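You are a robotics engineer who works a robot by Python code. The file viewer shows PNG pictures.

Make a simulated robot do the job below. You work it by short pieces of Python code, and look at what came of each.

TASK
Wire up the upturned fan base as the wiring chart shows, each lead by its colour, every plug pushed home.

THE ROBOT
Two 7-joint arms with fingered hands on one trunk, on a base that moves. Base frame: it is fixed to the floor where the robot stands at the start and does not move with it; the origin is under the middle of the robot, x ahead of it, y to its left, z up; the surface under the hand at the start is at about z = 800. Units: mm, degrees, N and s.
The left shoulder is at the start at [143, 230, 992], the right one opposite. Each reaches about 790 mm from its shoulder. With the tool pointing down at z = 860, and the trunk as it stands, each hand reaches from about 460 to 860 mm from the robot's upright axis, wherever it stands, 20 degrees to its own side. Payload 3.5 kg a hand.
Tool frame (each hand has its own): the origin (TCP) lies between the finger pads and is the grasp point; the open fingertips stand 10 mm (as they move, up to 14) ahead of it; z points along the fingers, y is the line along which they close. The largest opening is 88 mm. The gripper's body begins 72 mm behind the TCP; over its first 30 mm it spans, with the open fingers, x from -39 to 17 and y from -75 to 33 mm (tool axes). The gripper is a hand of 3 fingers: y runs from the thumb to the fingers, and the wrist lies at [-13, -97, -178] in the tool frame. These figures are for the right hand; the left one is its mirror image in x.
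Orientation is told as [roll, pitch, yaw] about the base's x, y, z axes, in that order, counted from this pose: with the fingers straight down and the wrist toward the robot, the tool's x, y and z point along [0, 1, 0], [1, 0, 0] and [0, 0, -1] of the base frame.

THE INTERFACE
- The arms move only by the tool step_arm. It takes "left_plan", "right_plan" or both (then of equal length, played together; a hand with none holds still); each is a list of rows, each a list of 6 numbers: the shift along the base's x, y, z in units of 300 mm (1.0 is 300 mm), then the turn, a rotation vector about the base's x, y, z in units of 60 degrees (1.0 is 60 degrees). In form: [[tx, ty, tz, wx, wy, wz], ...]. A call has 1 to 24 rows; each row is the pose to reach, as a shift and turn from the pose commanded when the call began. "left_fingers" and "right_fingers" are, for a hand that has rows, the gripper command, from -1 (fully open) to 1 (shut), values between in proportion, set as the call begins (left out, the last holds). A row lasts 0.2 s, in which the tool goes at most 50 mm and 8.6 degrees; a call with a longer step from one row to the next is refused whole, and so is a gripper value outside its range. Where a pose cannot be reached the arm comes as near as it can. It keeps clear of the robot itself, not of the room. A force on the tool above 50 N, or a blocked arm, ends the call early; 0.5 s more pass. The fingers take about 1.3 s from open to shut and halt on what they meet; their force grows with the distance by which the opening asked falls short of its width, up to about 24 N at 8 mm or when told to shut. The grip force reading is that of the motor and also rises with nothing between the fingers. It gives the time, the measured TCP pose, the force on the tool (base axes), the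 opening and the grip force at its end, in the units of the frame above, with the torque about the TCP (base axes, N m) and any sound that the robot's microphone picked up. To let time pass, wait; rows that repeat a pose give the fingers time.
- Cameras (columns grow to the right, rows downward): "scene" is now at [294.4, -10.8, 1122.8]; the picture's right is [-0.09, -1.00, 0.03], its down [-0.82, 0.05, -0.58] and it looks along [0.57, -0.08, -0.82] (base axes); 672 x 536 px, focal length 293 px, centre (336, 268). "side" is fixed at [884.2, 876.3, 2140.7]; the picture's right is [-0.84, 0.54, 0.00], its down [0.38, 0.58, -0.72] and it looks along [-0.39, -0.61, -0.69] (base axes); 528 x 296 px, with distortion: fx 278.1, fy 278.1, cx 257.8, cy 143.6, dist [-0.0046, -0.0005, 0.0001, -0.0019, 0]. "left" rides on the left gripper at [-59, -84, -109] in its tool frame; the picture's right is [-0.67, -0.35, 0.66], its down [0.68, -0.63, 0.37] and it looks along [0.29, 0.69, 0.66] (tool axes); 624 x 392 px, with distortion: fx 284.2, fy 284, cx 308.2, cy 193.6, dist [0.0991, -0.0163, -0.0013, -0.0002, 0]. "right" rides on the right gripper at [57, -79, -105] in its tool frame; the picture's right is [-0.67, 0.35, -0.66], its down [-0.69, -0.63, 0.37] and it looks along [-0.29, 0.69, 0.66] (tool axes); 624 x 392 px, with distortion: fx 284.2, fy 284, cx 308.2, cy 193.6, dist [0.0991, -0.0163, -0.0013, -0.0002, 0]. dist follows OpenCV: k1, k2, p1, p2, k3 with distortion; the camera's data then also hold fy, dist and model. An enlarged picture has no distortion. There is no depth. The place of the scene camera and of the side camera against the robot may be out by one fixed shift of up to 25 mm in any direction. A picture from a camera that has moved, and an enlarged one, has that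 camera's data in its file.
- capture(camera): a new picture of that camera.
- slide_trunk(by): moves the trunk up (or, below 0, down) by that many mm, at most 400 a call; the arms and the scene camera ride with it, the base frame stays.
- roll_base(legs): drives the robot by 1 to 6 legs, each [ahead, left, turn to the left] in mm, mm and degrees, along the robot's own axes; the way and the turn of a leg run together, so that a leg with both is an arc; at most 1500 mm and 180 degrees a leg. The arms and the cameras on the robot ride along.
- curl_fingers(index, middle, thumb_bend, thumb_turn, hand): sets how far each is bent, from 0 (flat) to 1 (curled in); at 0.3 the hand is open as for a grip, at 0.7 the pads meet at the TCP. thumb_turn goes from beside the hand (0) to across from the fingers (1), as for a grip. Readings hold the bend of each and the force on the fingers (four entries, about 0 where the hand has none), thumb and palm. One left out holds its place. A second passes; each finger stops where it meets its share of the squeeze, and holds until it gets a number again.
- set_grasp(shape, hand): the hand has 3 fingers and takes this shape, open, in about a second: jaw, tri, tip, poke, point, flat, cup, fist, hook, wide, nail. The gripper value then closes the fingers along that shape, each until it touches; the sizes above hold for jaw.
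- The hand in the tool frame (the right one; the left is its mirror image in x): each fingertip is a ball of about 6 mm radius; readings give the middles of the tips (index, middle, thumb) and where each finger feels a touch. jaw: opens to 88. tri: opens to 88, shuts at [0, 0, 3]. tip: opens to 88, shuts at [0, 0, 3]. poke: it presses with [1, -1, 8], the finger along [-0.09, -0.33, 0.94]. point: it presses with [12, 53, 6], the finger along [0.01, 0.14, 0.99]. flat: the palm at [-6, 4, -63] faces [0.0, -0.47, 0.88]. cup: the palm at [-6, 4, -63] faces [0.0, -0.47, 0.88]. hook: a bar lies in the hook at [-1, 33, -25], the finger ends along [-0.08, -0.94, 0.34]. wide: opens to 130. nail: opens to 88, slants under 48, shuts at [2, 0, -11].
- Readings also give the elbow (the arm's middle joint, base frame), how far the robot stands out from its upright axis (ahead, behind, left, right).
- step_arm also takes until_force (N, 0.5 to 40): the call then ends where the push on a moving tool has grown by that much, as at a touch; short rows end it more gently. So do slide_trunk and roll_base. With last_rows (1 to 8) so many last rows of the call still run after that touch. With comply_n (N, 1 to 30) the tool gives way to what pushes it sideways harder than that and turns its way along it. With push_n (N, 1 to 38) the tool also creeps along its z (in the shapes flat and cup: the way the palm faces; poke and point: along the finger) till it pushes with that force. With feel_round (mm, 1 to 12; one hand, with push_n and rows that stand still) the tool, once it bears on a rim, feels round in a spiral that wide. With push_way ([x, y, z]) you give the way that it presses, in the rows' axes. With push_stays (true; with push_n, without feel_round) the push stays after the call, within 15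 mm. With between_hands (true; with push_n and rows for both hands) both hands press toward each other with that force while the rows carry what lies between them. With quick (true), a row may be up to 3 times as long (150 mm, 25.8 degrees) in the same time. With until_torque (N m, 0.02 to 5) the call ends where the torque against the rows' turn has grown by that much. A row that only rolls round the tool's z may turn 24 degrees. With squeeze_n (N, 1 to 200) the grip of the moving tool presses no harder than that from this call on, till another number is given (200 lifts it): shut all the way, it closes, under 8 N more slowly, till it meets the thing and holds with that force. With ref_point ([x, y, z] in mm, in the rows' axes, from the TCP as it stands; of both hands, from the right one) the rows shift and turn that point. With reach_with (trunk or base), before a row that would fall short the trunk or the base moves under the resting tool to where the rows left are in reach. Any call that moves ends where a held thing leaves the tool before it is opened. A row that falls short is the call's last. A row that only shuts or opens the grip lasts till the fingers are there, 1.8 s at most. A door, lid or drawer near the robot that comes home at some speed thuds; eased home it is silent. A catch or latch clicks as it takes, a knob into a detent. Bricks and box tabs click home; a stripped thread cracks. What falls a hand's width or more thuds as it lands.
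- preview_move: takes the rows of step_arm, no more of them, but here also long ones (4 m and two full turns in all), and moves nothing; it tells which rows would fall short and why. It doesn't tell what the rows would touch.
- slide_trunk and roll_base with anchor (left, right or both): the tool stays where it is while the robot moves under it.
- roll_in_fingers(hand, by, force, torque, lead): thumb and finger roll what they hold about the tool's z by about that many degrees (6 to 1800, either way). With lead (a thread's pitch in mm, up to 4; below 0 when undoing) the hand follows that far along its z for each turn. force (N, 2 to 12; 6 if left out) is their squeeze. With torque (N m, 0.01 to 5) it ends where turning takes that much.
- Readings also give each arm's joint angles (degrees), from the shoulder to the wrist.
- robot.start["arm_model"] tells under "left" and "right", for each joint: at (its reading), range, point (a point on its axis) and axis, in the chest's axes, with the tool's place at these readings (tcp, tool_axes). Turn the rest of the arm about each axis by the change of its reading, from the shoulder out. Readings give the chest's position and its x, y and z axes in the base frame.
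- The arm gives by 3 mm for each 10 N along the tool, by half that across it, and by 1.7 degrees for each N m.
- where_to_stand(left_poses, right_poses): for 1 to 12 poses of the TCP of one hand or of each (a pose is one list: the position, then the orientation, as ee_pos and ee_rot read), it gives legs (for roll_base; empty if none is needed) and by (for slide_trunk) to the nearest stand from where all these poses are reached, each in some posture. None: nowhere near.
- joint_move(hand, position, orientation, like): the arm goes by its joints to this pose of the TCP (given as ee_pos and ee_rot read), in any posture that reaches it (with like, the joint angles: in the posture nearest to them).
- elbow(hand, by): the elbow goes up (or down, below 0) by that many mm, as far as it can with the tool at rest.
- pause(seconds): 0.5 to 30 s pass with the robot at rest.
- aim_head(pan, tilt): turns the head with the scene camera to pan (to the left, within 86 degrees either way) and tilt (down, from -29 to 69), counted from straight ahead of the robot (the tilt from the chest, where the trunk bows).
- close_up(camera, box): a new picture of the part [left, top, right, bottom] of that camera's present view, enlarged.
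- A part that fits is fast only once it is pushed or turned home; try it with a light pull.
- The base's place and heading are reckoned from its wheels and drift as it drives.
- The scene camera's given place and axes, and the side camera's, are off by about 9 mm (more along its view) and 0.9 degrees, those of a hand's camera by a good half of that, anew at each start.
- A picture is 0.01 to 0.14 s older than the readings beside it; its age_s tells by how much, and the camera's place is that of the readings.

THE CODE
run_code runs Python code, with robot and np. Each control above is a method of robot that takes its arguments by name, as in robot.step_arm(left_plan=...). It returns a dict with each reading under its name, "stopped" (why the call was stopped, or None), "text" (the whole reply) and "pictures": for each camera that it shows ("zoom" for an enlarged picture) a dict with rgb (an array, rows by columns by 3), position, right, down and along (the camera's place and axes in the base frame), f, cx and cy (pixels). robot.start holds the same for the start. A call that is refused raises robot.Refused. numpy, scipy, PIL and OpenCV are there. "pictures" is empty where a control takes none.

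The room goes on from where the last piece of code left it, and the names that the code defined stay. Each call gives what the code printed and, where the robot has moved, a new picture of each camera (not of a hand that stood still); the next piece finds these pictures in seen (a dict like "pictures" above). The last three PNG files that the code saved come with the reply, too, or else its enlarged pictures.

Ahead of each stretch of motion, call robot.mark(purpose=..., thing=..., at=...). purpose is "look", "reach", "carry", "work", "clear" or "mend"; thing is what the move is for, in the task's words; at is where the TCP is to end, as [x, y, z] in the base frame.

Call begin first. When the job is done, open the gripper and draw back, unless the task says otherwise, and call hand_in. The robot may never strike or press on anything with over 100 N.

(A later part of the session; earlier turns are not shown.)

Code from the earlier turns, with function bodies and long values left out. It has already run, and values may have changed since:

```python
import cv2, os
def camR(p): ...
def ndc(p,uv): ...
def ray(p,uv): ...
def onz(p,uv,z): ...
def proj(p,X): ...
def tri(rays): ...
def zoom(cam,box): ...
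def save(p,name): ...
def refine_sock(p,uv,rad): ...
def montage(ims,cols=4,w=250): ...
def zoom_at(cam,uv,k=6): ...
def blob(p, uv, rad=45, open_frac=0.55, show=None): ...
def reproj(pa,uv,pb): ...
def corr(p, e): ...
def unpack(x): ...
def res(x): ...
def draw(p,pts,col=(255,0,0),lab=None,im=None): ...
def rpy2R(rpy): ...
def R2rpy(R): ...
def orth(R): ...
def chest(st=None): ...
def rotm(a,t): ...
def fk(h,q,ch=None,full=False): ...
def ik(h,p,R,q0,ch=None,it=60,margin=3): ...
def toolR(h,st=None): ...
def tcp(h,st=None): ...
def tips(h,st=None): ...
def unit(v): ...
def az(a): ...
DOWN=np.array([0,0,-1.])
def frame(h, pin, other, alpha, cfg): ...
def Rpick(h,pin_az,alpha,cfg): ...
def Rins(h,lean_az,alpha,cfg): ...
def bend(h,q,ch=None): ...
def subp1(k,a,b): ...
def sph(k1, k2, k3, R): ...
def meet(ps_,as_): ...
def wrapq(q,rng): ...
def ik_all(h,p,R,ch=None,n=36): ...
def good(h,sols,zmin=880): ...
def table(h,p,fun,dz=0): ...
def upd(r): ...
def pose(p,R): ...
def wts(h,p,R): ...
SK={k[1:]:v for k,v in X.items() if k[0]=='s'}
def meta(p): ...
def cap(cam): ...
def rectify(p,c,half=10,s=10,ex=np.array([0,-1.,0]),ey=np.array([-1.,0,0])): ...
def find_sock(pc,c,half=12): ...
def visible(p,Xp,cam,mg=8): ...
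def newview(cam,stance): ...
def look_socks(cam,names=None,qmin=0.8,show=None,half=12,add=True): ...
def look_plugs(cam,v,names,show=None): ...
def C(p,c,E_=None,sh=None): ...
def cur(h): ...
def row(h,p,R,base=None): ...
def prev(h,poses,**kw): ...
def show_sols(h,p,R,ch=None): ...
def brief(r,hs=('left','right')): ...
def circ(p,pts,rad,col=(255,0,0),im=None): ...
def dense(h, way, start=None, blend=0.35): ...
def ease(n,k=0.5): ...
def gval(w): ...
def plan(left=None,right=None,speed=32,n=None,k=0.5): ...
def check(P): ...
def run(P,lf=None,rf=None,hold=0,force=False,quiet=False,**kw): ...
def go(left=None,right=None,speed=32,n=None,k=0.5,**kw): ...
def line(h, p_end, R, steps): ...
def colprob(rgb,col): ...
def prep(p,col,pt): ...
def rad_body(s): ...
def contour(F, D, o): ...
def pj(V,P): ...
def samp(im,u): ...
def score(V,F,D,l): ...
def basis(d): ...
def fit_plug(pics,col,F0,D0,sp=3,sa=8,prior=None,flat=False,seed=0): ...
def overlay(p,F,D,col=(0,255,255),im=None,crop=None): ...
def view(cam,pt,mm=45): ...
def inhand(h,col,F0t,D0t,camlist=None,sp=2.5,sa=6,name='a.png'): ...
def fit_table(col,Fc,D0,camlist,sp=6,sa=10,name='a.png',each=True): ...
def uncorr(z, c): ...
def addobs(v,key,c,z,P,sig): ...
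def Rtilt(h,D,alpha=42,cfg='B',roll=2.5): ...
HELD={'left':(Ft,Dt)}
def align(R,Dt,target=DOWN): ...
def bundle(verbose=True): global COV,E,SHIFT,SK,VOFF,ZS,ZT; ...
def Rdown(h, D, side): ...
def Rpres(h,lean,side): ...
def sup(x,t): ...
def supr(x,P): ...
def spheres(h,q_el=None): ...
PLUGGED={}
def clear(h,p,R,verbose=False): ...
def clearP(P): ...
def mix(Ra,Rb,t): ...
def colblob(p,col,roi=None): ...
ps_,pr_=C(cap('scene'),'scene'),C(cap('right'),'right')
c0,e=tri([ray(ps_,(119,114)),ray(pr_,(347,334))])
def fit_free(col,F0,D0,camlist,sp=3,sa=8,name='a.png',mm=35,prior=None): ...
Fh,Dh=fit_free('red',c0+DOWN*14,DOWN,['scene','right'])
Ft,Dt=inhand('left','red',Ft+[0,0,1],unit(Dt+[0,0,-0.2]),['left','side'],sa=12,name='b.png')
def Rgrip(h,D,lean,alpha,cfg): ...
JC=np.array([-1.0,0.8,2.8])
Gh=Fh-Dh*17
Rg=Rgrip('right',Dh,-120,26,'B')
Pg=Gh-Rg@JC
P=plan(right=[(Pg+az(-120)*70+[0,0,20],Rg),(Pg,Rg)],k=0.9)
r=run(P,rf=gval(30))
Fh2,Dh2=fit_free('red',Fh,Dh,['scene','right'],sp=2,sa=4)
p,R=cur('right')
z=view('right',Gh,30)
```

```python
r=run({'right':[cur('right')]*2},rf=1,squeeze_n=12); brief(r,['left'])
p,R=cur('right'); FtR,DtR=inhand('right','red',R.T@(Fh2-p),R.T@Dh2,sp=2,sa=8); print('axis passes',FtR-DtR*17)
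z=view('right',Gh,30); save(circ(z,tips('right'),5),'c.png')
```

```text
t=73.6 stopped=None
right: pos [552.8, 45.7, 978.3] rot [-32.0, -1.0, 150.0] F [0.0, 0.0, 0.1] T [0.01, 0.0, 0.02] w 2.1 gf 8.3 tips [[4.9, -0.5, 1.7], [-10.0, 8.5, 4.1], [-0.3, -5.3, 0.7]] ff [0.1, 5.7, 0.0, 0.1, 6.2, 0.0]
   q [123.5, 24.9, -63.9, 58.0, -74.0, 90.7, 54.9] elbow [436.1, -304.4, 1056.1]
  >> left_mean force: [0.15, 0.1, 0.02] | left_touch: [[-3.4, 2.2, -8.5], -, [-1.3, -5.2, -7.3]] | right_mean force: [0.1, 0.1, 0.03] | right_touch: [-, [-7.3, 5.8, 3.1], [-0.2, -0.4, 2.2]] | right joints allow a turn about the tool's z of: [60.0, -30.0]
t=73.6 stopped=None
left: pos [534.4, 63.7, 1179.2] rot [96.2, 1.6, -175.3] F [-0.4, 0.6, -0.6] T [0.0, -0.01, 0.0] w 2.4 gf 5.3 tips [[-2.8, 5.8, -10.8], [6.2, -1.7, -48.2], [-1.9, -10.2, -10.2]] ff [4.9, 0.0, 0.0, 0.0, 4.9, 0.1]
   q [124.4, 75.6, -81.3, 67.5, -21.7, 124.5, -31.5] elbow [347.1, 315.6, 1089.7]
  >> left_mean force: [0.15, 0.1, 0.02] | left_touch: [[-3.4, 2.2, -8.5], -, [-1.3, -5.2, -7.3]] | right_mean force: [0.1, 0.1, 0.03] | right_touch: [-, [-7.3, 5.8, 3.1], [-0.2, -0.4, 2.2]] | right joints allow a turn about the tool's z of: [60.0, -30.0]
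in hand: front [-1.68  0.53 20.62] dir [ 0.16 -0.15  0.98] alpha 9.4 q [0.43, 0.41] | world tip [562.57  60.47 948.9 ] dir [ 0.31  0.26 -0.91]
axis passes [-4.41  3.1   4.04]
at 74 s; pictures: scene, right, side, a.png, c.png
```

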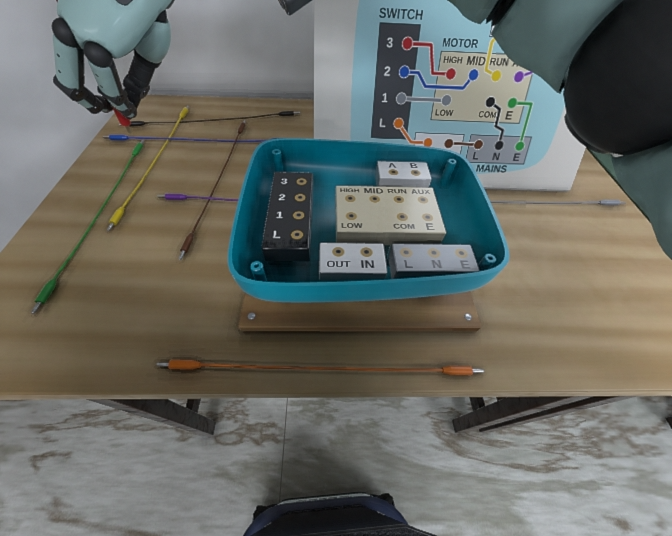

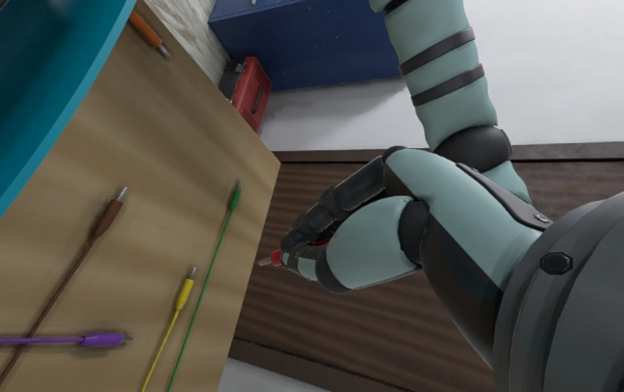

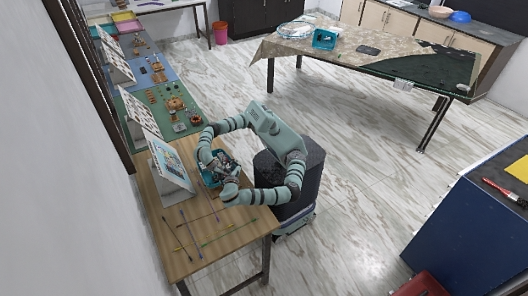

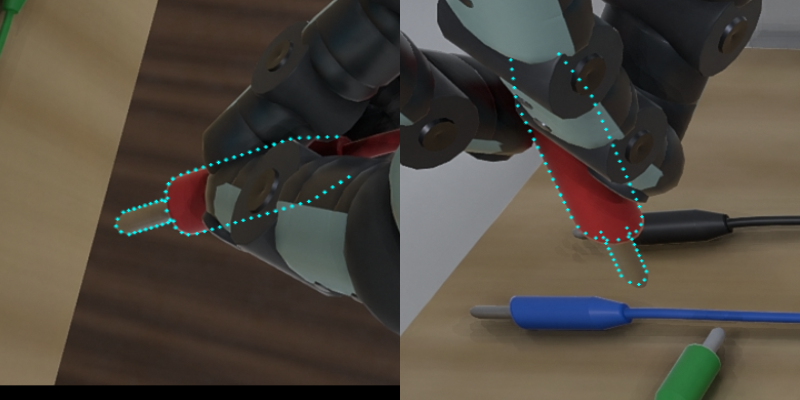

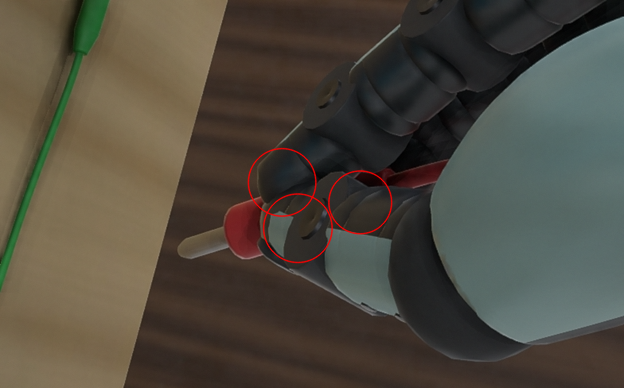

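```python
HELD['right']=(FtR,DtR)
def over(h,sock,height,R):
    Ft,Dt=HELD[h]; return SK[sock]+[0,0,height]-R@(Ft+14*Dt)
Ri=align(Rins('right',-120,10,'B'),DtR); Ph=over('right','HIGH',14,Ri)
robot.mark(purpose='carry',thing='red lead to HIGH',at=[float(v) for v in over('right','HIGH',-14,Ri)])
pL,RL=cur('left')
P=plan(right=[([530,-70,985],mix(toolR('right'),Ri,0.6)),(Ph+[0,0,25],Ri),(Ph,Ri)],left=[([545,0,1120],RL),([555,-45,1020],RL)],speed=18,k=0.9); print(check(P),clearP(P))
r=run(P)
FtR,DtR=inhand('right','red',FtR,DtR,sp=2,sa=5); print('axis passes',FtR-DtR*17)
```

```text
every row is in reach {'left': (99.0, 'rim', 'thumb'), 'right': (69.1, 'blocks', 'thumb')}
t=76.7 stopped=None
left: pos [554.5, -45.8, 1020.1] rot [96.2, 1.6, -175.3] F [-0.2, 0.6, 0.0] T [-0.06, 0.01, 0.02] w 2.2 gf 5.3 tips [[-3.0, 7.7, -10.3], [6.2, -1.7, -48.2], [-2.9, -9.7, -10.9]] ff [5.0, 0.0, 0.1, 0.1, 4.9, 0.1]
   q [113.6, 65.7, -88.1, 79.9, -14.2, 103.1, -43.6] elbow [387.7, 290.0, 1043.4]
right: pos [515.7, -158.3, 948.7] rot [-9.8, -8.8, 149.9] F [-0.2, -0.6, 0.1] T [-0.02, 0.0, 0.0] w 0.0 gf 8.4 tips [[4.8, -1.7, 1.8], [-10.4, 7.7, 4.5], [0.3, -5.5, 3.7]] ff [0.1, 6.2, 0.1, 0.0, 8.4, 0.0]
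   q [116.8, 51.4, -69.6, 78.4, -71.6, 115.1, 50.3] elbow [421.0, -446.9, 1053.4]
  >> left_touch: [[-2.2, 2.6, -8.0], -, [-1.1, -4.2, -6.0]] | right_touch: [-, [-7.2, 4.6, 3.2], [-1.1, -2.9, 3.4]] | left joints allow a turn about the tool's z of: [130.0, -290.0] | right joints allow a turn about the tool's z of: [80.0, -260.0]
in hand: front [-1.68 -0.18 24.68] dir [ 0.12 -0.05  0.99] alpha 7.0 q [0.44, 0.74] | world tip [ 514.67 -150.14  911.02] dir [-0.07  0.1  -0.99]
axis passes [-3.75  0.63  7.82]
at 77 s; pictures: scene, right, left, side, a.png
```

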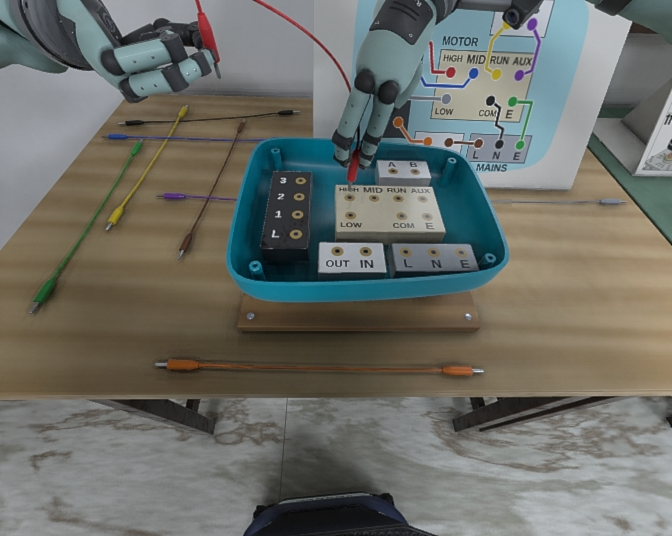

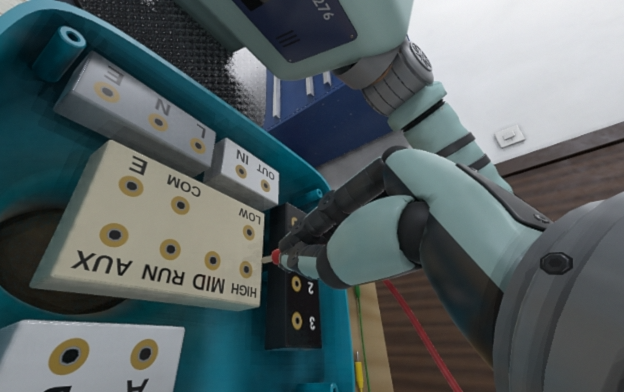

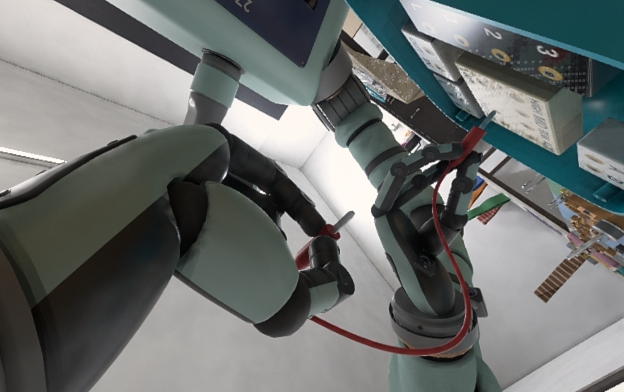

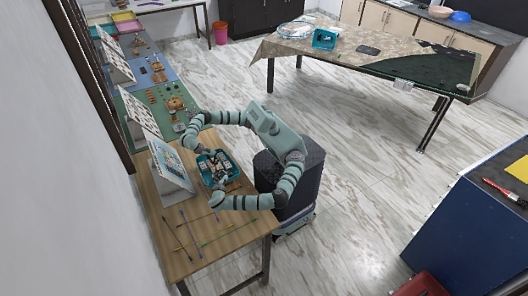

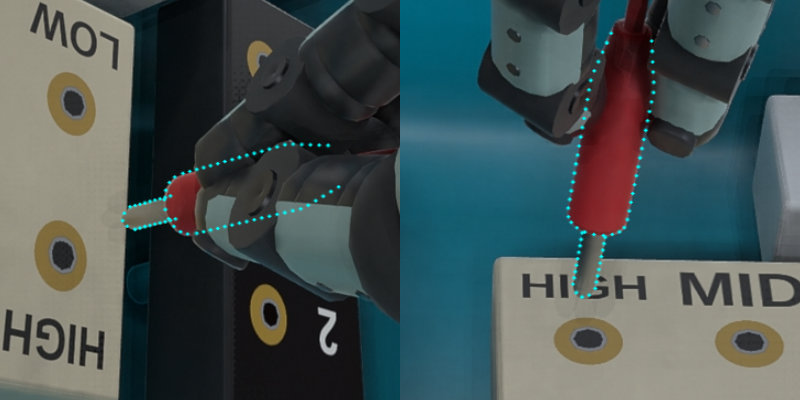

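```python
def vsock(cam,sock,pt,mm=40,verbose=False):
    z=view(cam,pt,mm)
    if z is None: return None
    offs=[];w=[]
    for k in SK:
        if k in PLUGGED: continue
        u=proj(z,SK[k])[0]; H,W=z['rgb'].shape[:2]; mg=7*z['f']/np.linalg.norm(SK[k]-z['position'])
        if not(mg<u[0]<W-mg and mg*0.6<u[1]<H-mg*0.6): continue
        Xs,q,_=find_sock(z,SK[k],14)
        if q>0.8: offs.append(Xs-SK[k]); w.append(1/(15+np.linalg.norm(SK[k]-SK[sock]))**2)
    if offs:
        o=np.average(offs,0,w); z=dict(z); z['position']=z['position']-o
        if verbose: print(' ',cam,len(offs),'sockets, offset',o[:2])
    elif verbose: print(' ',cam,'no sockets')
    return z
def aim(h,col,sock,camlist=None,name='a.png',sp=2,sa=5,F0=None,D0=None):
    p,R=cur(h); Ft,Dt=HELD[h]
    if F0 is None: F0=p+R@Ft; D0=R@Dt
    zs_=[z for z in(vsock(c,sock,F0+D0*8,verbose=True) for c in camlist or [h,'scene']) if z is not None]
    F,D,q=fit_plug(zs_,col,F0,D0,sp,sa)
    save(np.hstack([overlay(z,F,D,crop=32,im=draw(z,[SK[sock]],(0,255,0))) for z in zs_]),name)
    HELD[h]=(R.T@(F-p),R.T@D); T=F+14*D
    print('tip - socket',T-SK[sock],'dir',D,'tilt %.1f'%np.degrees(np.arccos(-D[2])),'q',q,'in hand',*HELD[h]); return T,D
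T,D=aim('right','red','HIGH')
Ri=align(toolR('right'),HELD['right'][1]); Ph=over('right','HIGH',3.5,Ri)
r=go(right=[(Ph,Ri)],n=3)
T,D=aim('right','red','HIGH',name='b.png')
```

```text
right 5 sockets, offset [ 1.65 -1.12]
  scene 5 sockets, offset [ 0.05 -0.11]
tip - socket [-3.34  2.11 11.86] dir [-0.07  0.09 -0.99] tilt 6.8 q [0.45, 0.74] in hand [-1.43  1.15 23.9 ] [ 0.12 -0.04  0.99]
t=77.6 stopped=None
right: pos [516.3, -157.0, 939.5] rot [-6.9, -2.3, 149.7] F [-0.2, 0.7, 0.4] T [0.02, -0.01, -0.03] w 0.0 gf 8.2 tips [[4.8, -1.7, 1.8], [-10.4, 7.7, 4.5], [0.3, -5.5, 3.7]] ff [0.0, 6.5, 0.1, 0.0, 8.3, 0.0]
   q [119.3, 50.6, -71.9, 80.2, -75.7, 114.5, 52.7] elbow [420.9, -439.7, 1063.0]
  >> left_touch: [[-2.2, 3.2, -8.5], -, [-1.1, -4.7, -5.8]] | right_touch: [-, [-8.1, 4.0, 2.5], [-1.5, -2.9, 3.3]] | right joints allow a turn about the tool's z of: [80.0, -260.0]
  right 5 sockets, offset [-0.86  0.51]
  scene 6 sockets, offset [-0.03 -0.11]
tip - socket [ 3.23 -0.43  3.76] dir [ 0.22 -0.04 -0.98] tilt 12.6 q [0.25, 0.69] in hand [-2.03  1.13 22.48] [ 0.04 -0.24  0.97]
at 78 s; pictures: scene, right, side, a.png, b.png
```

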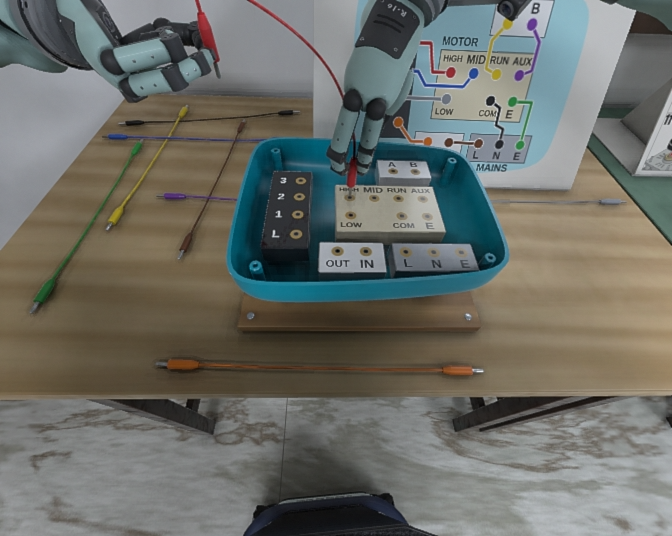

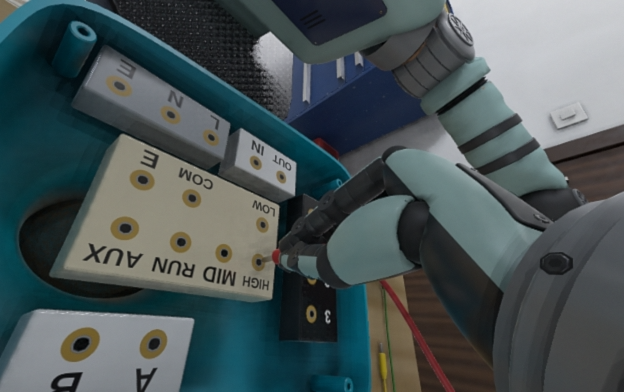

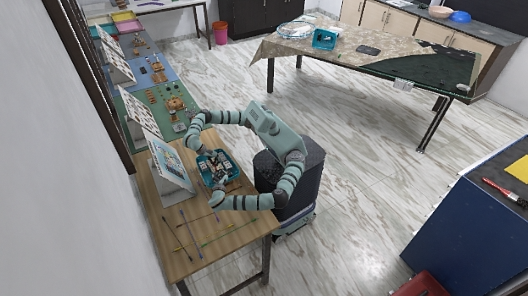

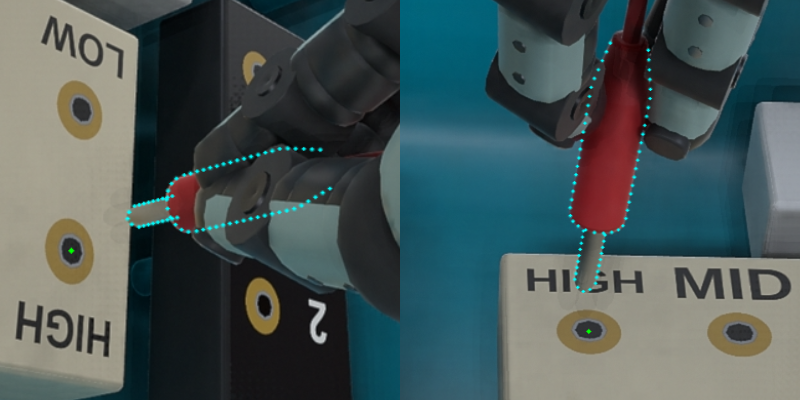

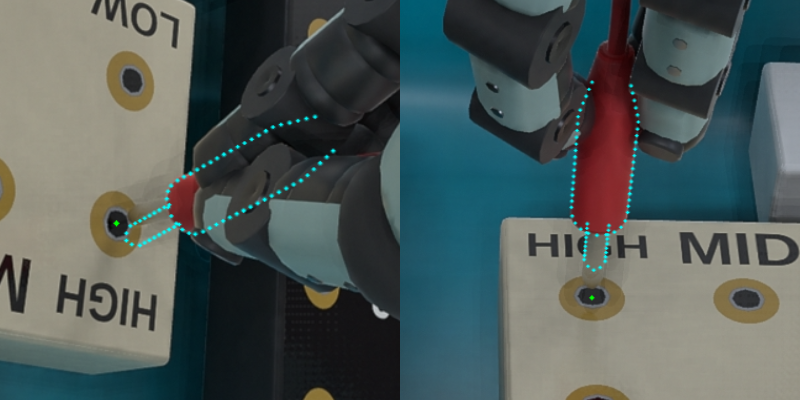

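```python
def aim(h,col,sock,camlist=None,name='a.png',sp=1.2,sa=2,F0=None,D0=None,w=0.02):
    p,R=cur(h); Ft,Dt=HELD[h]
    if F0 is None: F0=p+R@Ft; D0=R@Dt
    zs_=[z for z in(vsock(c,sock,F0+D0*8,verbose=True) for c in camlist or [h,'scene']) if z is not None]
    F,D,q=fit_plug(zs_,col,F0,D0,sp,sa,prior=lambda F,D:w*((np.degrees(np.linalg.norm(D-D0,axis=1))/sa)**2*0.5))
    def rawcrop(z):
        c=proj(z,F+D*12)[0]; hh=14*z['f']/((F-z['position'])@z['along']); M=np.float32([[200/hh,0,200-c[0]*200/hh],[0,200/hh,200-c[1]*200/hh]])
        im=cv2.warpAffine(z['rgb'],M,(400,400),flags=cv2.INTER_CUBIC)
        for P_,cl_ in((F+14*D,(0,255,255)),(SK[sock],(0,255,0))):
            u=M@np.r_[proj(z,P_)[0],1]; cv2.circle(im,(int(u[0]),int(u[1])),2,cl_,-1)
        return im
    save(np.vstack([np.hstack([overlay(z,F,D,crop=32) for z in zs_]),np.hstack([rawcrop(z) for z in zs_])]),name)
    HELD[h]=(R.T@(F-p),R.T@D); T=F+14*D
    print('tip - socket',T-SK[sock],'dir',D,'tilt %.1f'%np.degrees(np.arccos(-D[2])),'q',q,'in hand',*HELD[h]); return T,D
HELD['right']=(np.array([-1.43,1.15,23.9]),unit([0.12,-0.04,0.99]))
T,D=aim('right','red','HIGH',['right','scene','left'])
```

```text
right 5 sockets, offset [-0.86  0.51]
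  scene 6 sockets, offset [-0.03 -0.11]
  left 1 sockets, offset [-0.84 -3.77]
tip - socket [-1.71  0.54  3.52] dir [-0.01  0.01 -1.  ] tilt 0.9 q [0.08, 0.53, 0.82] in hand [-1.43  2.81 22.38] [ 0.12 -0.02  0.99]
at 78 s; pictures: a.png
```

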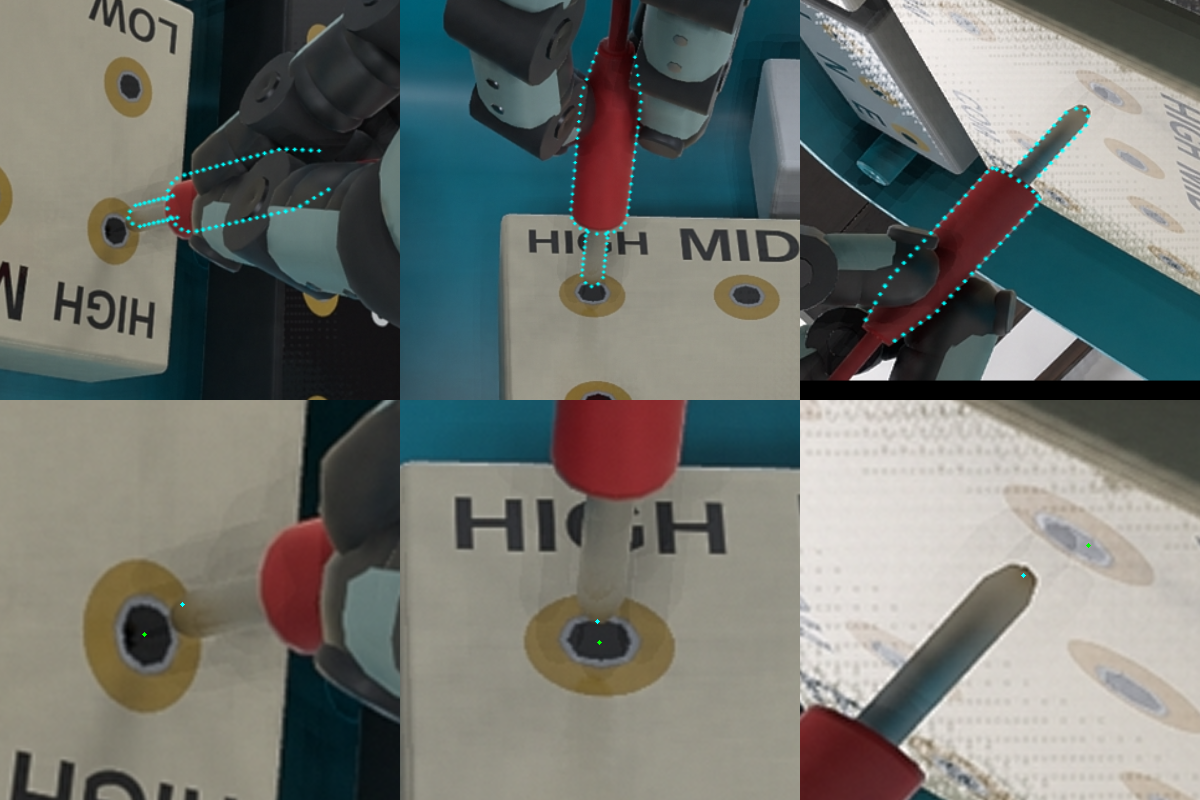

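```python
robot.mark(purpose='work',thing='red lead into HIGH',at=[float(v) for v in tcp('right')-[0,0,17]])
p0,R0_=cur('right')
r=run({'right':[(p0+[0.7,-0.3,-s],R0_) for s in np.arange(1,21,1.5)]},until_force=4)
print('moved',tcp('right')-p0)
def peek(sock,camlist=('right','scene','left'),name='a.png',mm=30,dz=12):
    ims=[]
    for c in camlist:
        z=view(c,SK[sock]+[0,0,dz],mm)
        if z is None: continue
        cc=proj(z,SK[sock]+[0,0,dz])[0]; hh=mm*z['f']/((SK[sock]-z['position'])@z['along']); M=np.float32([[200/hh,0,200-cc[0]*200/hh],[0,200/hh,200-cc[1]*200/hh]])
        ims.append(cv2.warpAffine(z['rgb'],M,(400,400),flags=cv2.INTER_CUBIC))
    save(np.hstack(ims),name)
peek('HIGH')
```

```text
t=80.3 stopped=stopped in row 11 (right hand): the force on the tool changed by as much as was asked; the commanded pose now lies on the row's line, as far along as the tool got
right: pos [518.7, -157.5, 929.5] rot [-7.2, -2.4, 149.6] F [0.0, 0.1, 2.0] T [0.02, -0.02, -0.04] w 0.0 gf 12.2 tips [[4.4, -4.2, 1.2], [-8.9, 8.4, 4.0], [-0.8, -5.7, 2.4]] ff [0.0, 8.1, 0.0, 0.0, 11.3, 0.0]
   q [118.0, 50.6, -72.0, 80.9, -75.9, 113.1, 52.8] elbow [421.0, -438.1, 1054.6]
  >> left_touch: [[-1.7, 3.4, -7.0], -, [-0.9, -5.0, -7.4]] | right_touch: [-, [-6.9, 4.8, 4.2], [-1.1, -3.1, 1.3]] | right joints allow a turn about the tool's z of: [80.0, -260.0] | stopped in row 11 (right hand): the force on the tool changed by as much as was asked; the commanded pose now lies on the row's line, as far along as the tool got
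moved [  2.4  -0.5 -10. ]
at 80 s; pictures: scene, right, side, a.png
```

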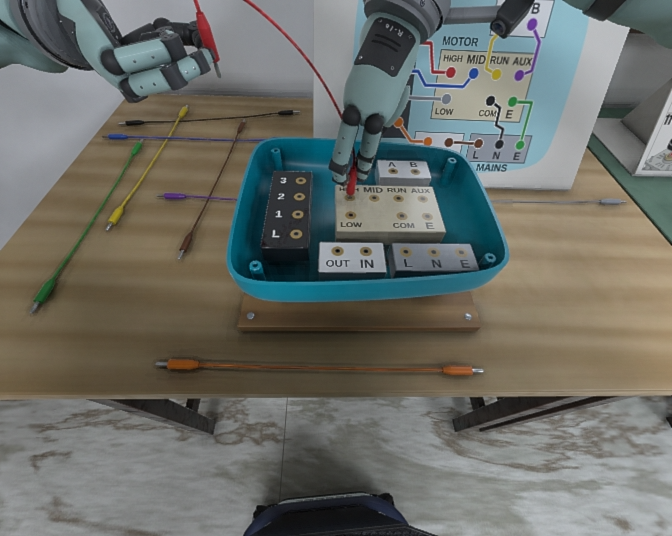

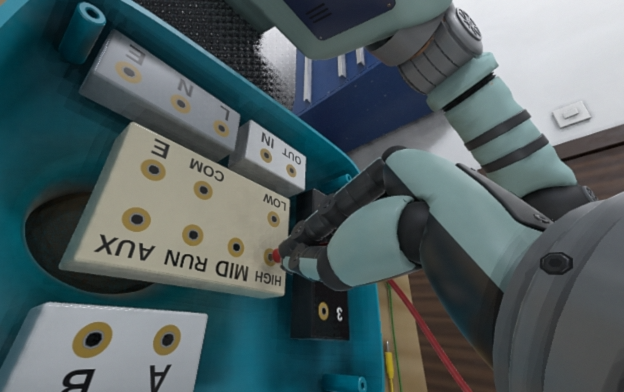

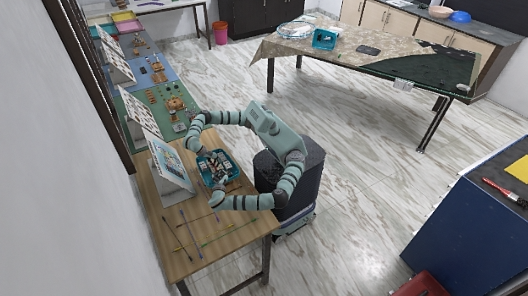

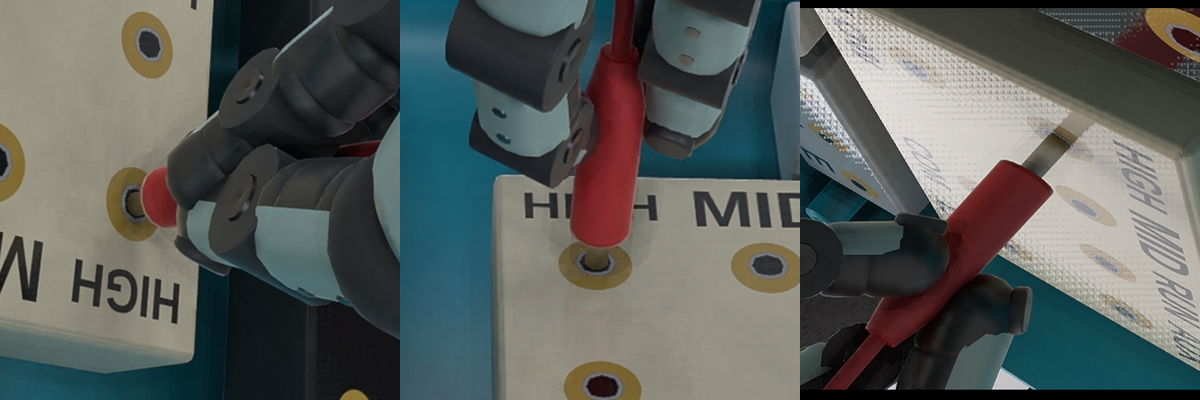

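```python
p0,R0_=cur('right')
r=run({'right':[(p0+[0,0.5,0],R0_)]+[(p0+[0,1,0],R0_)]*4},push_n=10,push_way=[0,0,-1])
print('moved',tcp('right')-p0); peek('HIGH')
```

```text
t=81.5 stopped=None
right: pos [517.6, -157.3, 925.6] rot [-7.2, -2.3, 149.7] F [1.4, 0.3, 6.1] T [0.02, -0.03, -0.01] w 0.0 gf 11.9 tips [[4.9, -6.4, 0.2], [-11.0, 6.0, 4.1], [-1.6, -4.3, 1.7]] ff [0.0, 8.0, 0.0, 0.0, 14.7, 0.0]
   q [117.6, 50.4, -72.0, 80.9, -76.0, 112.7, 52.9] elbow [423.0, -440.7, 1052.0]
  >> left_mean force: [-0.29, -0.5, -0.22] | left_touch: [[-1.1, 3.2, -6.3], -, [-1.2, -5.7, -6.7]] | right_mean force: [0.41, -0.51, 6.21] | right_touch: [-, [-6.7, 5.9, 2.9], [0.6, -2.8, 0.8]] | right joints allow a turn about the tool's z of: [80.0, -260.0]
moved [-1.1  0.2 -3.9]
at 82 s; pictures: scene, right, side, a.png
```

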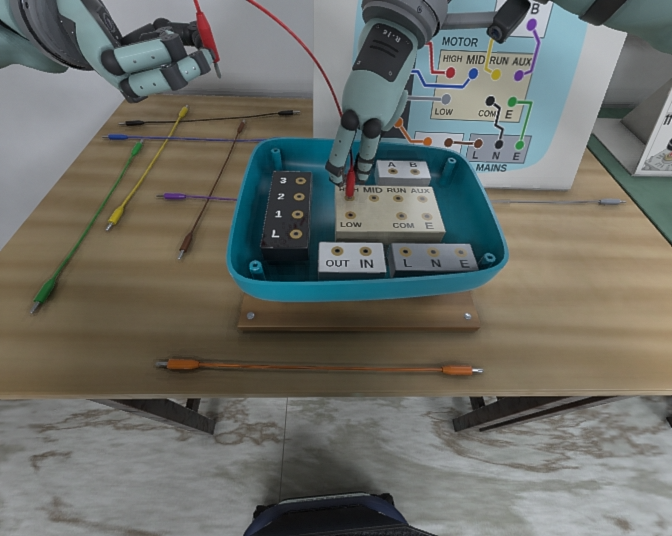

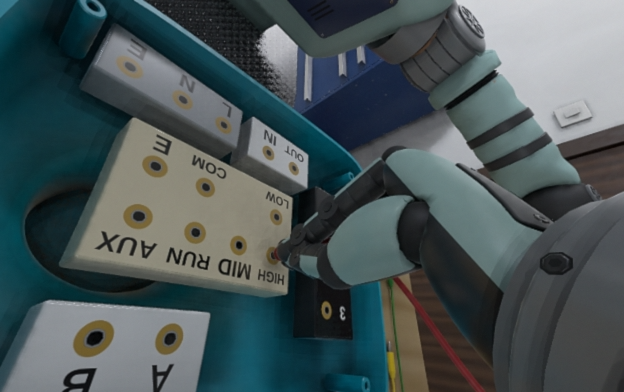

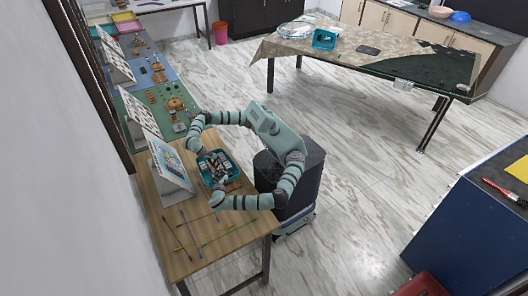

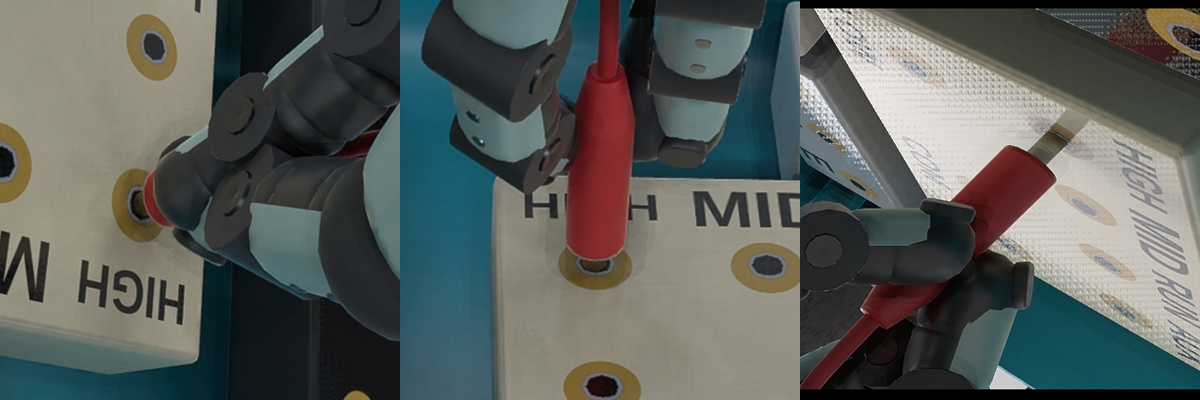

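```python
p0,R0_=cur('right')
r=run({'right':[(p0,R0_)]*5},push_n=12,push_way=[0,0,-1])
print('moved',tcp('right')-p0); peek('HIGH')
```

```text
t=83.0 stopped=None
right: pos [518.3, -156.7, 923.0] rot [-7.2, -2.4, 149.6] F [4.3, 0.5, 10.6] T [0.05, -0.02, -0.03] w 0.0 gf 12.2 tips [[4.9, -6.4, 0.2], [-10.8, 5.4, 3.0], [-1.6, -4.3, 1.7]] ff [0.1, 8.7, 0.0, 0.0, 15.4, 0.0]
   q [117.3, 50.6, -72.0, 81.3, -76.0, 112.3, 53.0] elbow [421.8, -443.1, 1052.2]
  >> left_mean force: [0.14, 0.01, 0.01] | left_touch: [[-1.3, 3.3, -7.0], -, [-0.8, -5.3, -7.3]] | right_mean force: [2.7, -0.62, 9.19] | right_touch: [-, [-5.9, 5.6, 3.1], [0.1, 0.1, 0.8]] | right joints allow a turn about the tool's z of: [80.0, -260.0]
moved [ 0.7  0.6 -2.6]
at 83 s; pictures: scene, side, a.png
```

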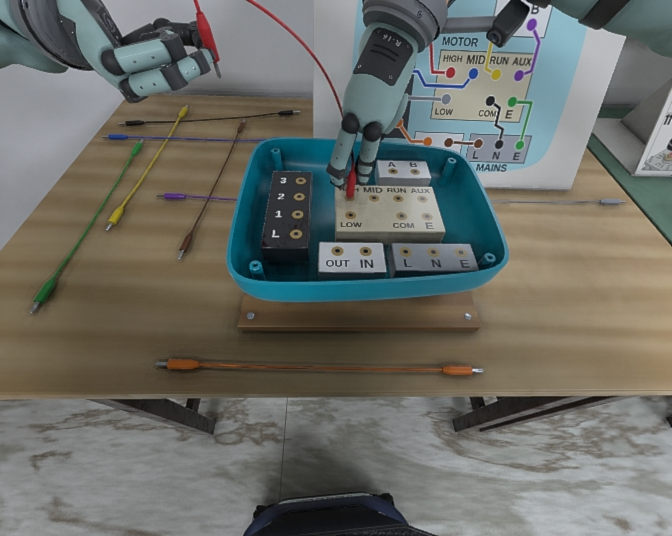

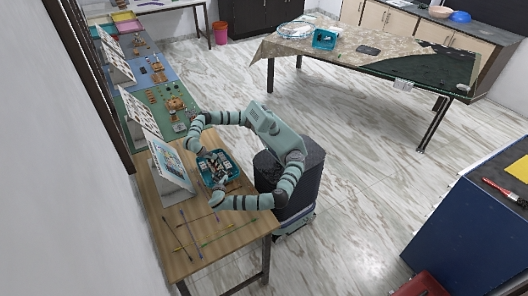

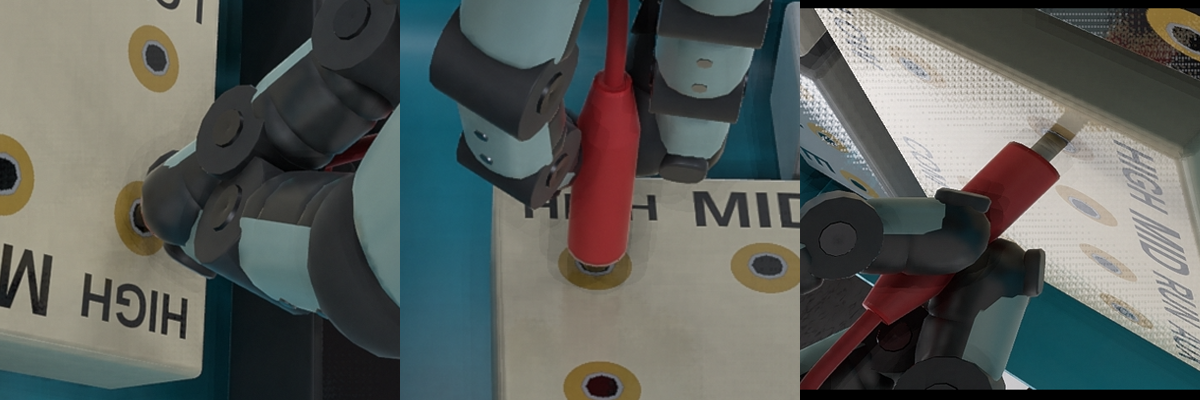

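```python
robot.mark(purpose='mend',thing='red lead into HIGH',at=[518,-157,920])
p0,R0_=cur('right')
r=run({'right':[(p0+[0,0,1],R0_)]*3},rf=gval(24))
Rt=Rins('right',-120,20,'B')
r=go(right=[(p0+az(-120)*22+[0,0,18],Rt),(p0+az(-120)*45+[0,0,40],Rt)],n=4)
r=upd(robot.set_grasp(shape='tip',hand='right')); brief(r,['right'])
def seated(col,sock,camlist=('scene','right'),name='a.png',g0=2,sa=3):
    zs_=[z for z in(vsock(c,sock,SK[sock]+[0,0,14]) for c in camlist) if z is not None]; S=SK[sock]
    def pr(F,D):
        k=(F[:,2]-S[2])/-D[:,2]; e=F+D*k[:,None]-S; return 0.05*(e[:,0]**2+e[:,1]**2)+0.3*np.maximum(0,S[2]-0.7-F[:,2])**2
    F,D,q=fit_plug(zs_,col,S+[0,0,g0],DOWN,2,sa,prior=pr)
    if name: save(np.hstack([overlay(z,F,D,crop=28) for z in zs_]),name)
    print(sock,'front - socket',F-S,'dir',D,'tilt %.1f'%np.degrees(np.arccos(-D[2])),q); return F,D
F,D=seated('red','HIGH',g0=4)
```

```text
t=84.6 stopped=None
right: pos [518.0, -156.1, 920.1] rot [-7.0, -2.3, 149.7] F [0.5, -0.1, 0.3] T [-0.01, 0.0, -0.01] w 23.7 gf 0.0 tips [[4.8, 18.1, 3.8], [-8.4, 18.4, 3.0], [0.0, -19.3, 2.1]] ff [0.0, 0.0, 0.0, 0.0, 0.0, 0.0]
   q [117.0, 50.4, -72.0, 81.4, -76.0, 111.9, 53.2] elbow [422.3, -441.2, 1054.1]
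  >> left_mean force: [0.04, -0.07, -0.04] | left_touch: [[-0.3, 3.5, -6.7], -, [-1.0, -4.8, -7.1]] | right_mean force: [0.67, -0.18, 1.19] | right joints allow a turn about the tool's z of: [80.0, -260.0]
t=85.8 stopped=None
right: pos [495.8, -195.7, 962.4] rot [-19.9, 0.0, 150.2] F [-0.2, -0.6, 0.0] T [-0.02, 0.0, 0.01] w 23.7 gf 0.0 tips [[4.8, 18.1, 3.8], [-8.4, 18.4, 3.0], [0.0, -19.3, 2.1]] ff [0.0, 0.1, 0.0, 0.0, 0.0, 0.0]
   q [113.8, 64.5, -62.7, 95.7, -71.3, 104.4, 54.2] elbow [391.8, -507.4, 1053.7]
  >> left_touch: [[-0.5, 2.8, -7.0], -, [-1.4, -5.4, -7.0]] | right joints allow a turn about the tool's z of: [80.0, -260.0]
t=86.7 stopped=None
right: pos [495.7, -195.7, 962.1] rot [-19.9, 0.0, 150.1] F [-0.2, -0.6, 0.0] T [-0.01, -0.02, -0.04] w 82.3 gf 0.0 tips [[0.9, 49.7, 1.8], [-7.6, -2.4, -37.3], [0.6, -49.3, 2.4]] ff [0.0, 0.0, 0.0, 0.0, 0.0, 0.0]
   q [113.7, 64.6, -62.6, 95.9, -71.3, 104.2, 54.3] elbow [390.3, -509.6, 1055.0]
  >> left_touch: [[-1.9, 2.8, -6.4], -, [-1.1, -4.8, -6.5]]
HIGH front - socket [-0.07  0.14  4.41] dir [ 0.01 -0.01 -1.  ] tilt 1.1 [0.84, 0.68]
at 87 s; pictures: scene, right, side, a.png
```

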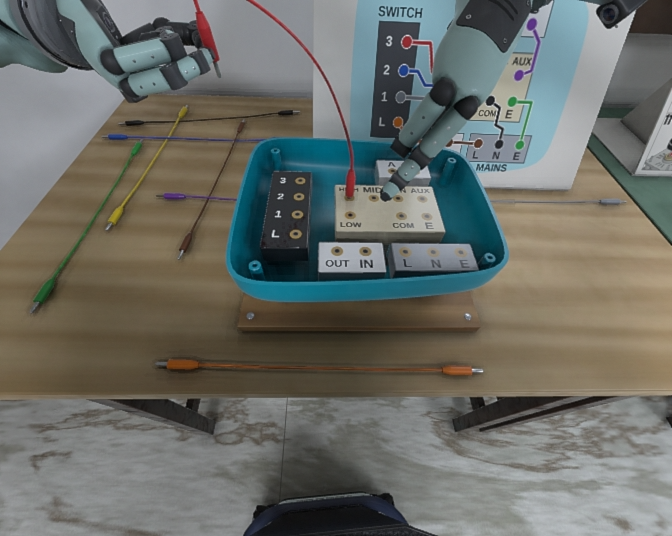

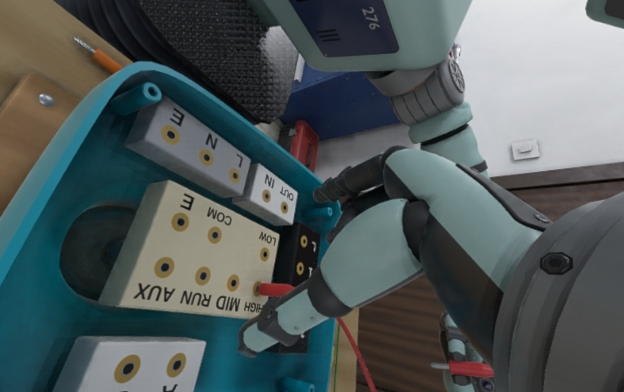

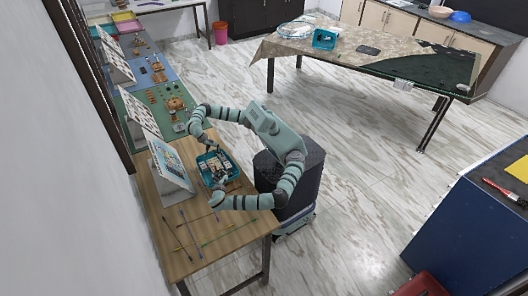

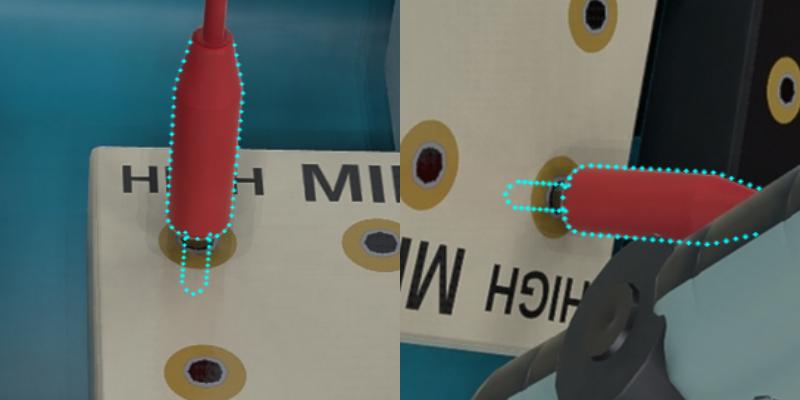

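```python
free=[k for k in SK if k!='HIGH']
look_socks('right',free,qmin=0.9); look_socks('scene',free,qmin=0.9); bundle()
PLUGGED['HIGH']='red'
TC={'right':np.array([0.5,0,2.9]),'left':np.array([-0.5,0,2.9])}
Gs=SK['HIGH']+[0,0,4.4+18]; Pg=Gs-Rt@TC['right']
r=go(right=[(Pg+az(-120)*18+[0,0,14],Rt),(Pg,Rt)],n=5,k=0.9,rf=gval(20))
def rel(h,col,F0,D0,s,camlist=None,name='a.png',sp=1.5,sa=2):
    # plug against the hand, from the hand's own camera and the scene camera
    p,R=cur(h); zs_=[z for z in(view(c,F0-D0*10,30) for c in camlist or [h,'scene']) if z is not None]
    F,D,q=fit_plug(zs_,col,F0,D0,sp,sa); 
    save(np.hstack([overlay(z,F,D,crop=28,im=circ(z,tips(h)[[0,2]],5)) for z in zs_]),name)
    g=R.T@(F-D*s-p); print('grip point in tool',g,'dir',R.T@D,'q',q,'world front',F); return F,D,g
F2,D2,g=rel('right','red',F,DOWN,18)
z=vsock('right','HIGH',Gs,verbose=True); z=vsock('scene','HIGH',Gs,verbose=True)
```

```text
rms 0.29 n 292 worst [('left', 2, 'purple_l', 2.4), ('scene', 0, 'brown_n', 1.8), ('side', 1, 'purple_l', 1.5)]
scene [ -2.17   6.43 -11.59  -0.19  -0.29  -0.41] +- [4.02 4.73 5.75]
side [-5.21  3.25  1.28  0.27 -0.01  0.42] +- [4.74 4.53 5.19]
left [-6.36  2.94  7.25  0.14  0.04  0.34] +- [0.7  0.66 0.66]
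right [  2.5   -3.42 -19.33  -0.25   0.22  -0.  ] +- [0.64 0.52 0.64]
shift [ -3.87   7.05 -15.7 ] zplug 804.3 zsock 900.1 +- 0.5 HIGH [ 516.72 -152.16  900.11] pitch 26.01
t=88.2 stopped=None
right: pos [514.9, -151.9, 925.9] rot [-19.9, 0.0, 150.1] F [1.0, 0.0, 0.4] T [0.0, 0.03, -0.02] w 23.7 gf 0.1 tips [[0.0, 15.9, 3.3], [-8.0, -3.1, -40.3], [0.0, -16.2, 1.6]] ff [0.0, 0.1, 0.0, 0.0, 0.0, 0.1]
   q [112.1, 56.3, -64.9, 91.3, -73.8, 99.0, 55.9] elbow [411.6, -473.9, 1038.7]
  >> left_touch: [[-0.7, 2.7, -7.5], -, [-1.2, -5.1, -6.8]] | right joints allow a turn about the tool's z of: [80.0, -260.0]
grip point in tool [ 0.66 -1.13  3.1 ] dir [0.33 0.   0.94] q [0.83, 0.26] world front [ 516.16 -151.91  904.76]
  right 2 sockets, offset [-0.49  0.26]
  scene 4 sockets, offset [-0.05 -0.16]
at 88 s; pictures: scene, right, side, a.png
```

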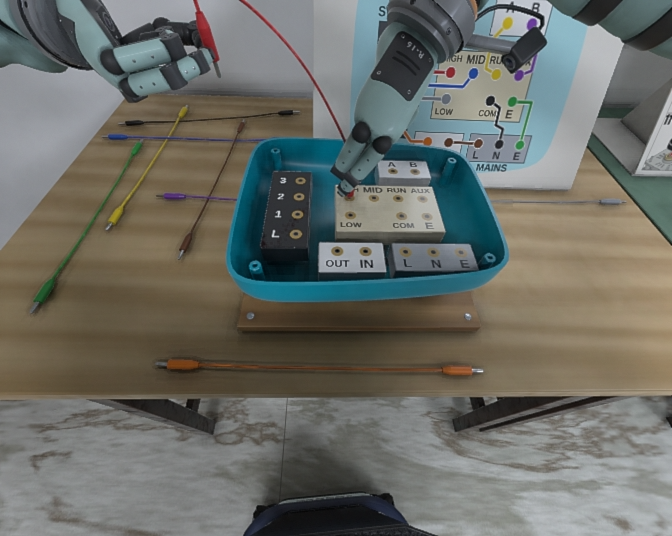

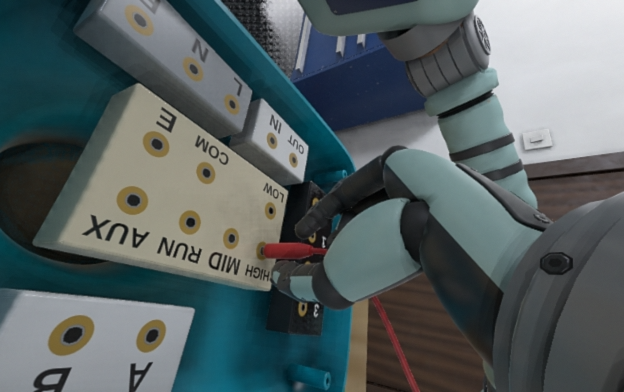

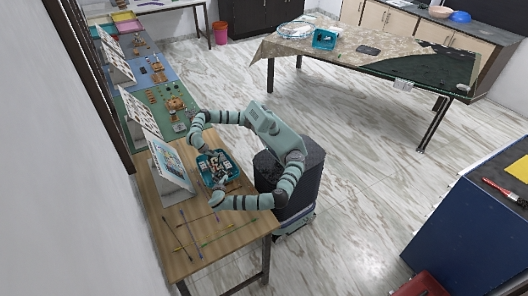

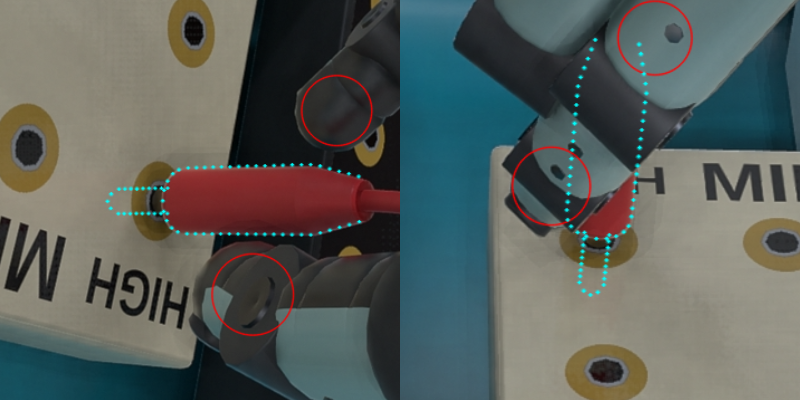

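```python
robot.mark(purpose='work',thing='red lead into HIGH',at=[515,-152,921])
p0,R0_=cur('right'); p1=p0+R0_@[0,-0.8,0]
r=run({'right':[(p1,R0_)]*2},rf=1,squeeze_n=200)
peek('HIGH',name='b.png')
p0,R0_=cur('right')
r=run({'right':[(p0,R0_)]*6},push_n=15,push_way=[0,0,-1])
print('moved',tcp('right')-p0); peek('HIGH')
```

```text
t=89.9 stopped=None
right: pos [516.5, -153.9, 926.6] rot [-19.9, -0.1, 150.1] F [-1.6, 0.0, 1.0] T [0.02, 0.1, 0.0] w 1.7 gf 24.1 tips [[0.6, 7.3, 4.1], [-7.2, -3.1, -45.0], [0.8, -7.9, 2.3]] ff [23.7, 0.0, 0.1, 0.1, 22.2, 0.1]
   q [112.1, 56.2, -65.0, 90.9, -73.8, 99.3, 55.6] elbow [411.8, -475.4, 1037.9]
  >> left_touch: [[-1.3, 2.6, -7.1], -, [-1.6, -4.8, -6.8]] | right_touch: [[1.0, 3.3, 3.9], -, [0.2, -6.0, 2.6]] | right joints allow a turn about the tool's z of: [80.0, -260.0]
t=91.2 stopped=None
right: pos [514.8, -153.5, 919.1] rot [-20.1, -0.2, 150.1] F [-1.7, -0.4, 13.6] T [0.06, 0.05, -0.03] w 0.7 gf 23.8 tips [[0.6, 7.3, 4.1], [-7.5, -2.2, -48.2], [-1.6, -7.5, 2.3]] ff [24.9, 0.1, 0.0, 0.0, 24.2, 0.0]
   q [111.2, 56.3, -65.0, 91.4, -73.9, 98.4, 55.5] elbow [412.4, -478.3, 1035.1]
  >> left_mean force: [-0.29, -0.09, -0.25] | left_touch: [[-1.1, 3.0, -6.9], -, [-0.6, -5.1, -7.4]] | right_mean force: [-1.43, 0.17, 8.69] | right_touch: [[0.5, 3.9, 3.8], -, [-1.1, -4.9, 1.6]] | right joints allow a turn about the tool's z of: [80.0, -270.0] | heard: snap
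moved [-1.7  0.4 -7.5]
at 91 s; pictures: scene, right, side, b.png, a.png
```

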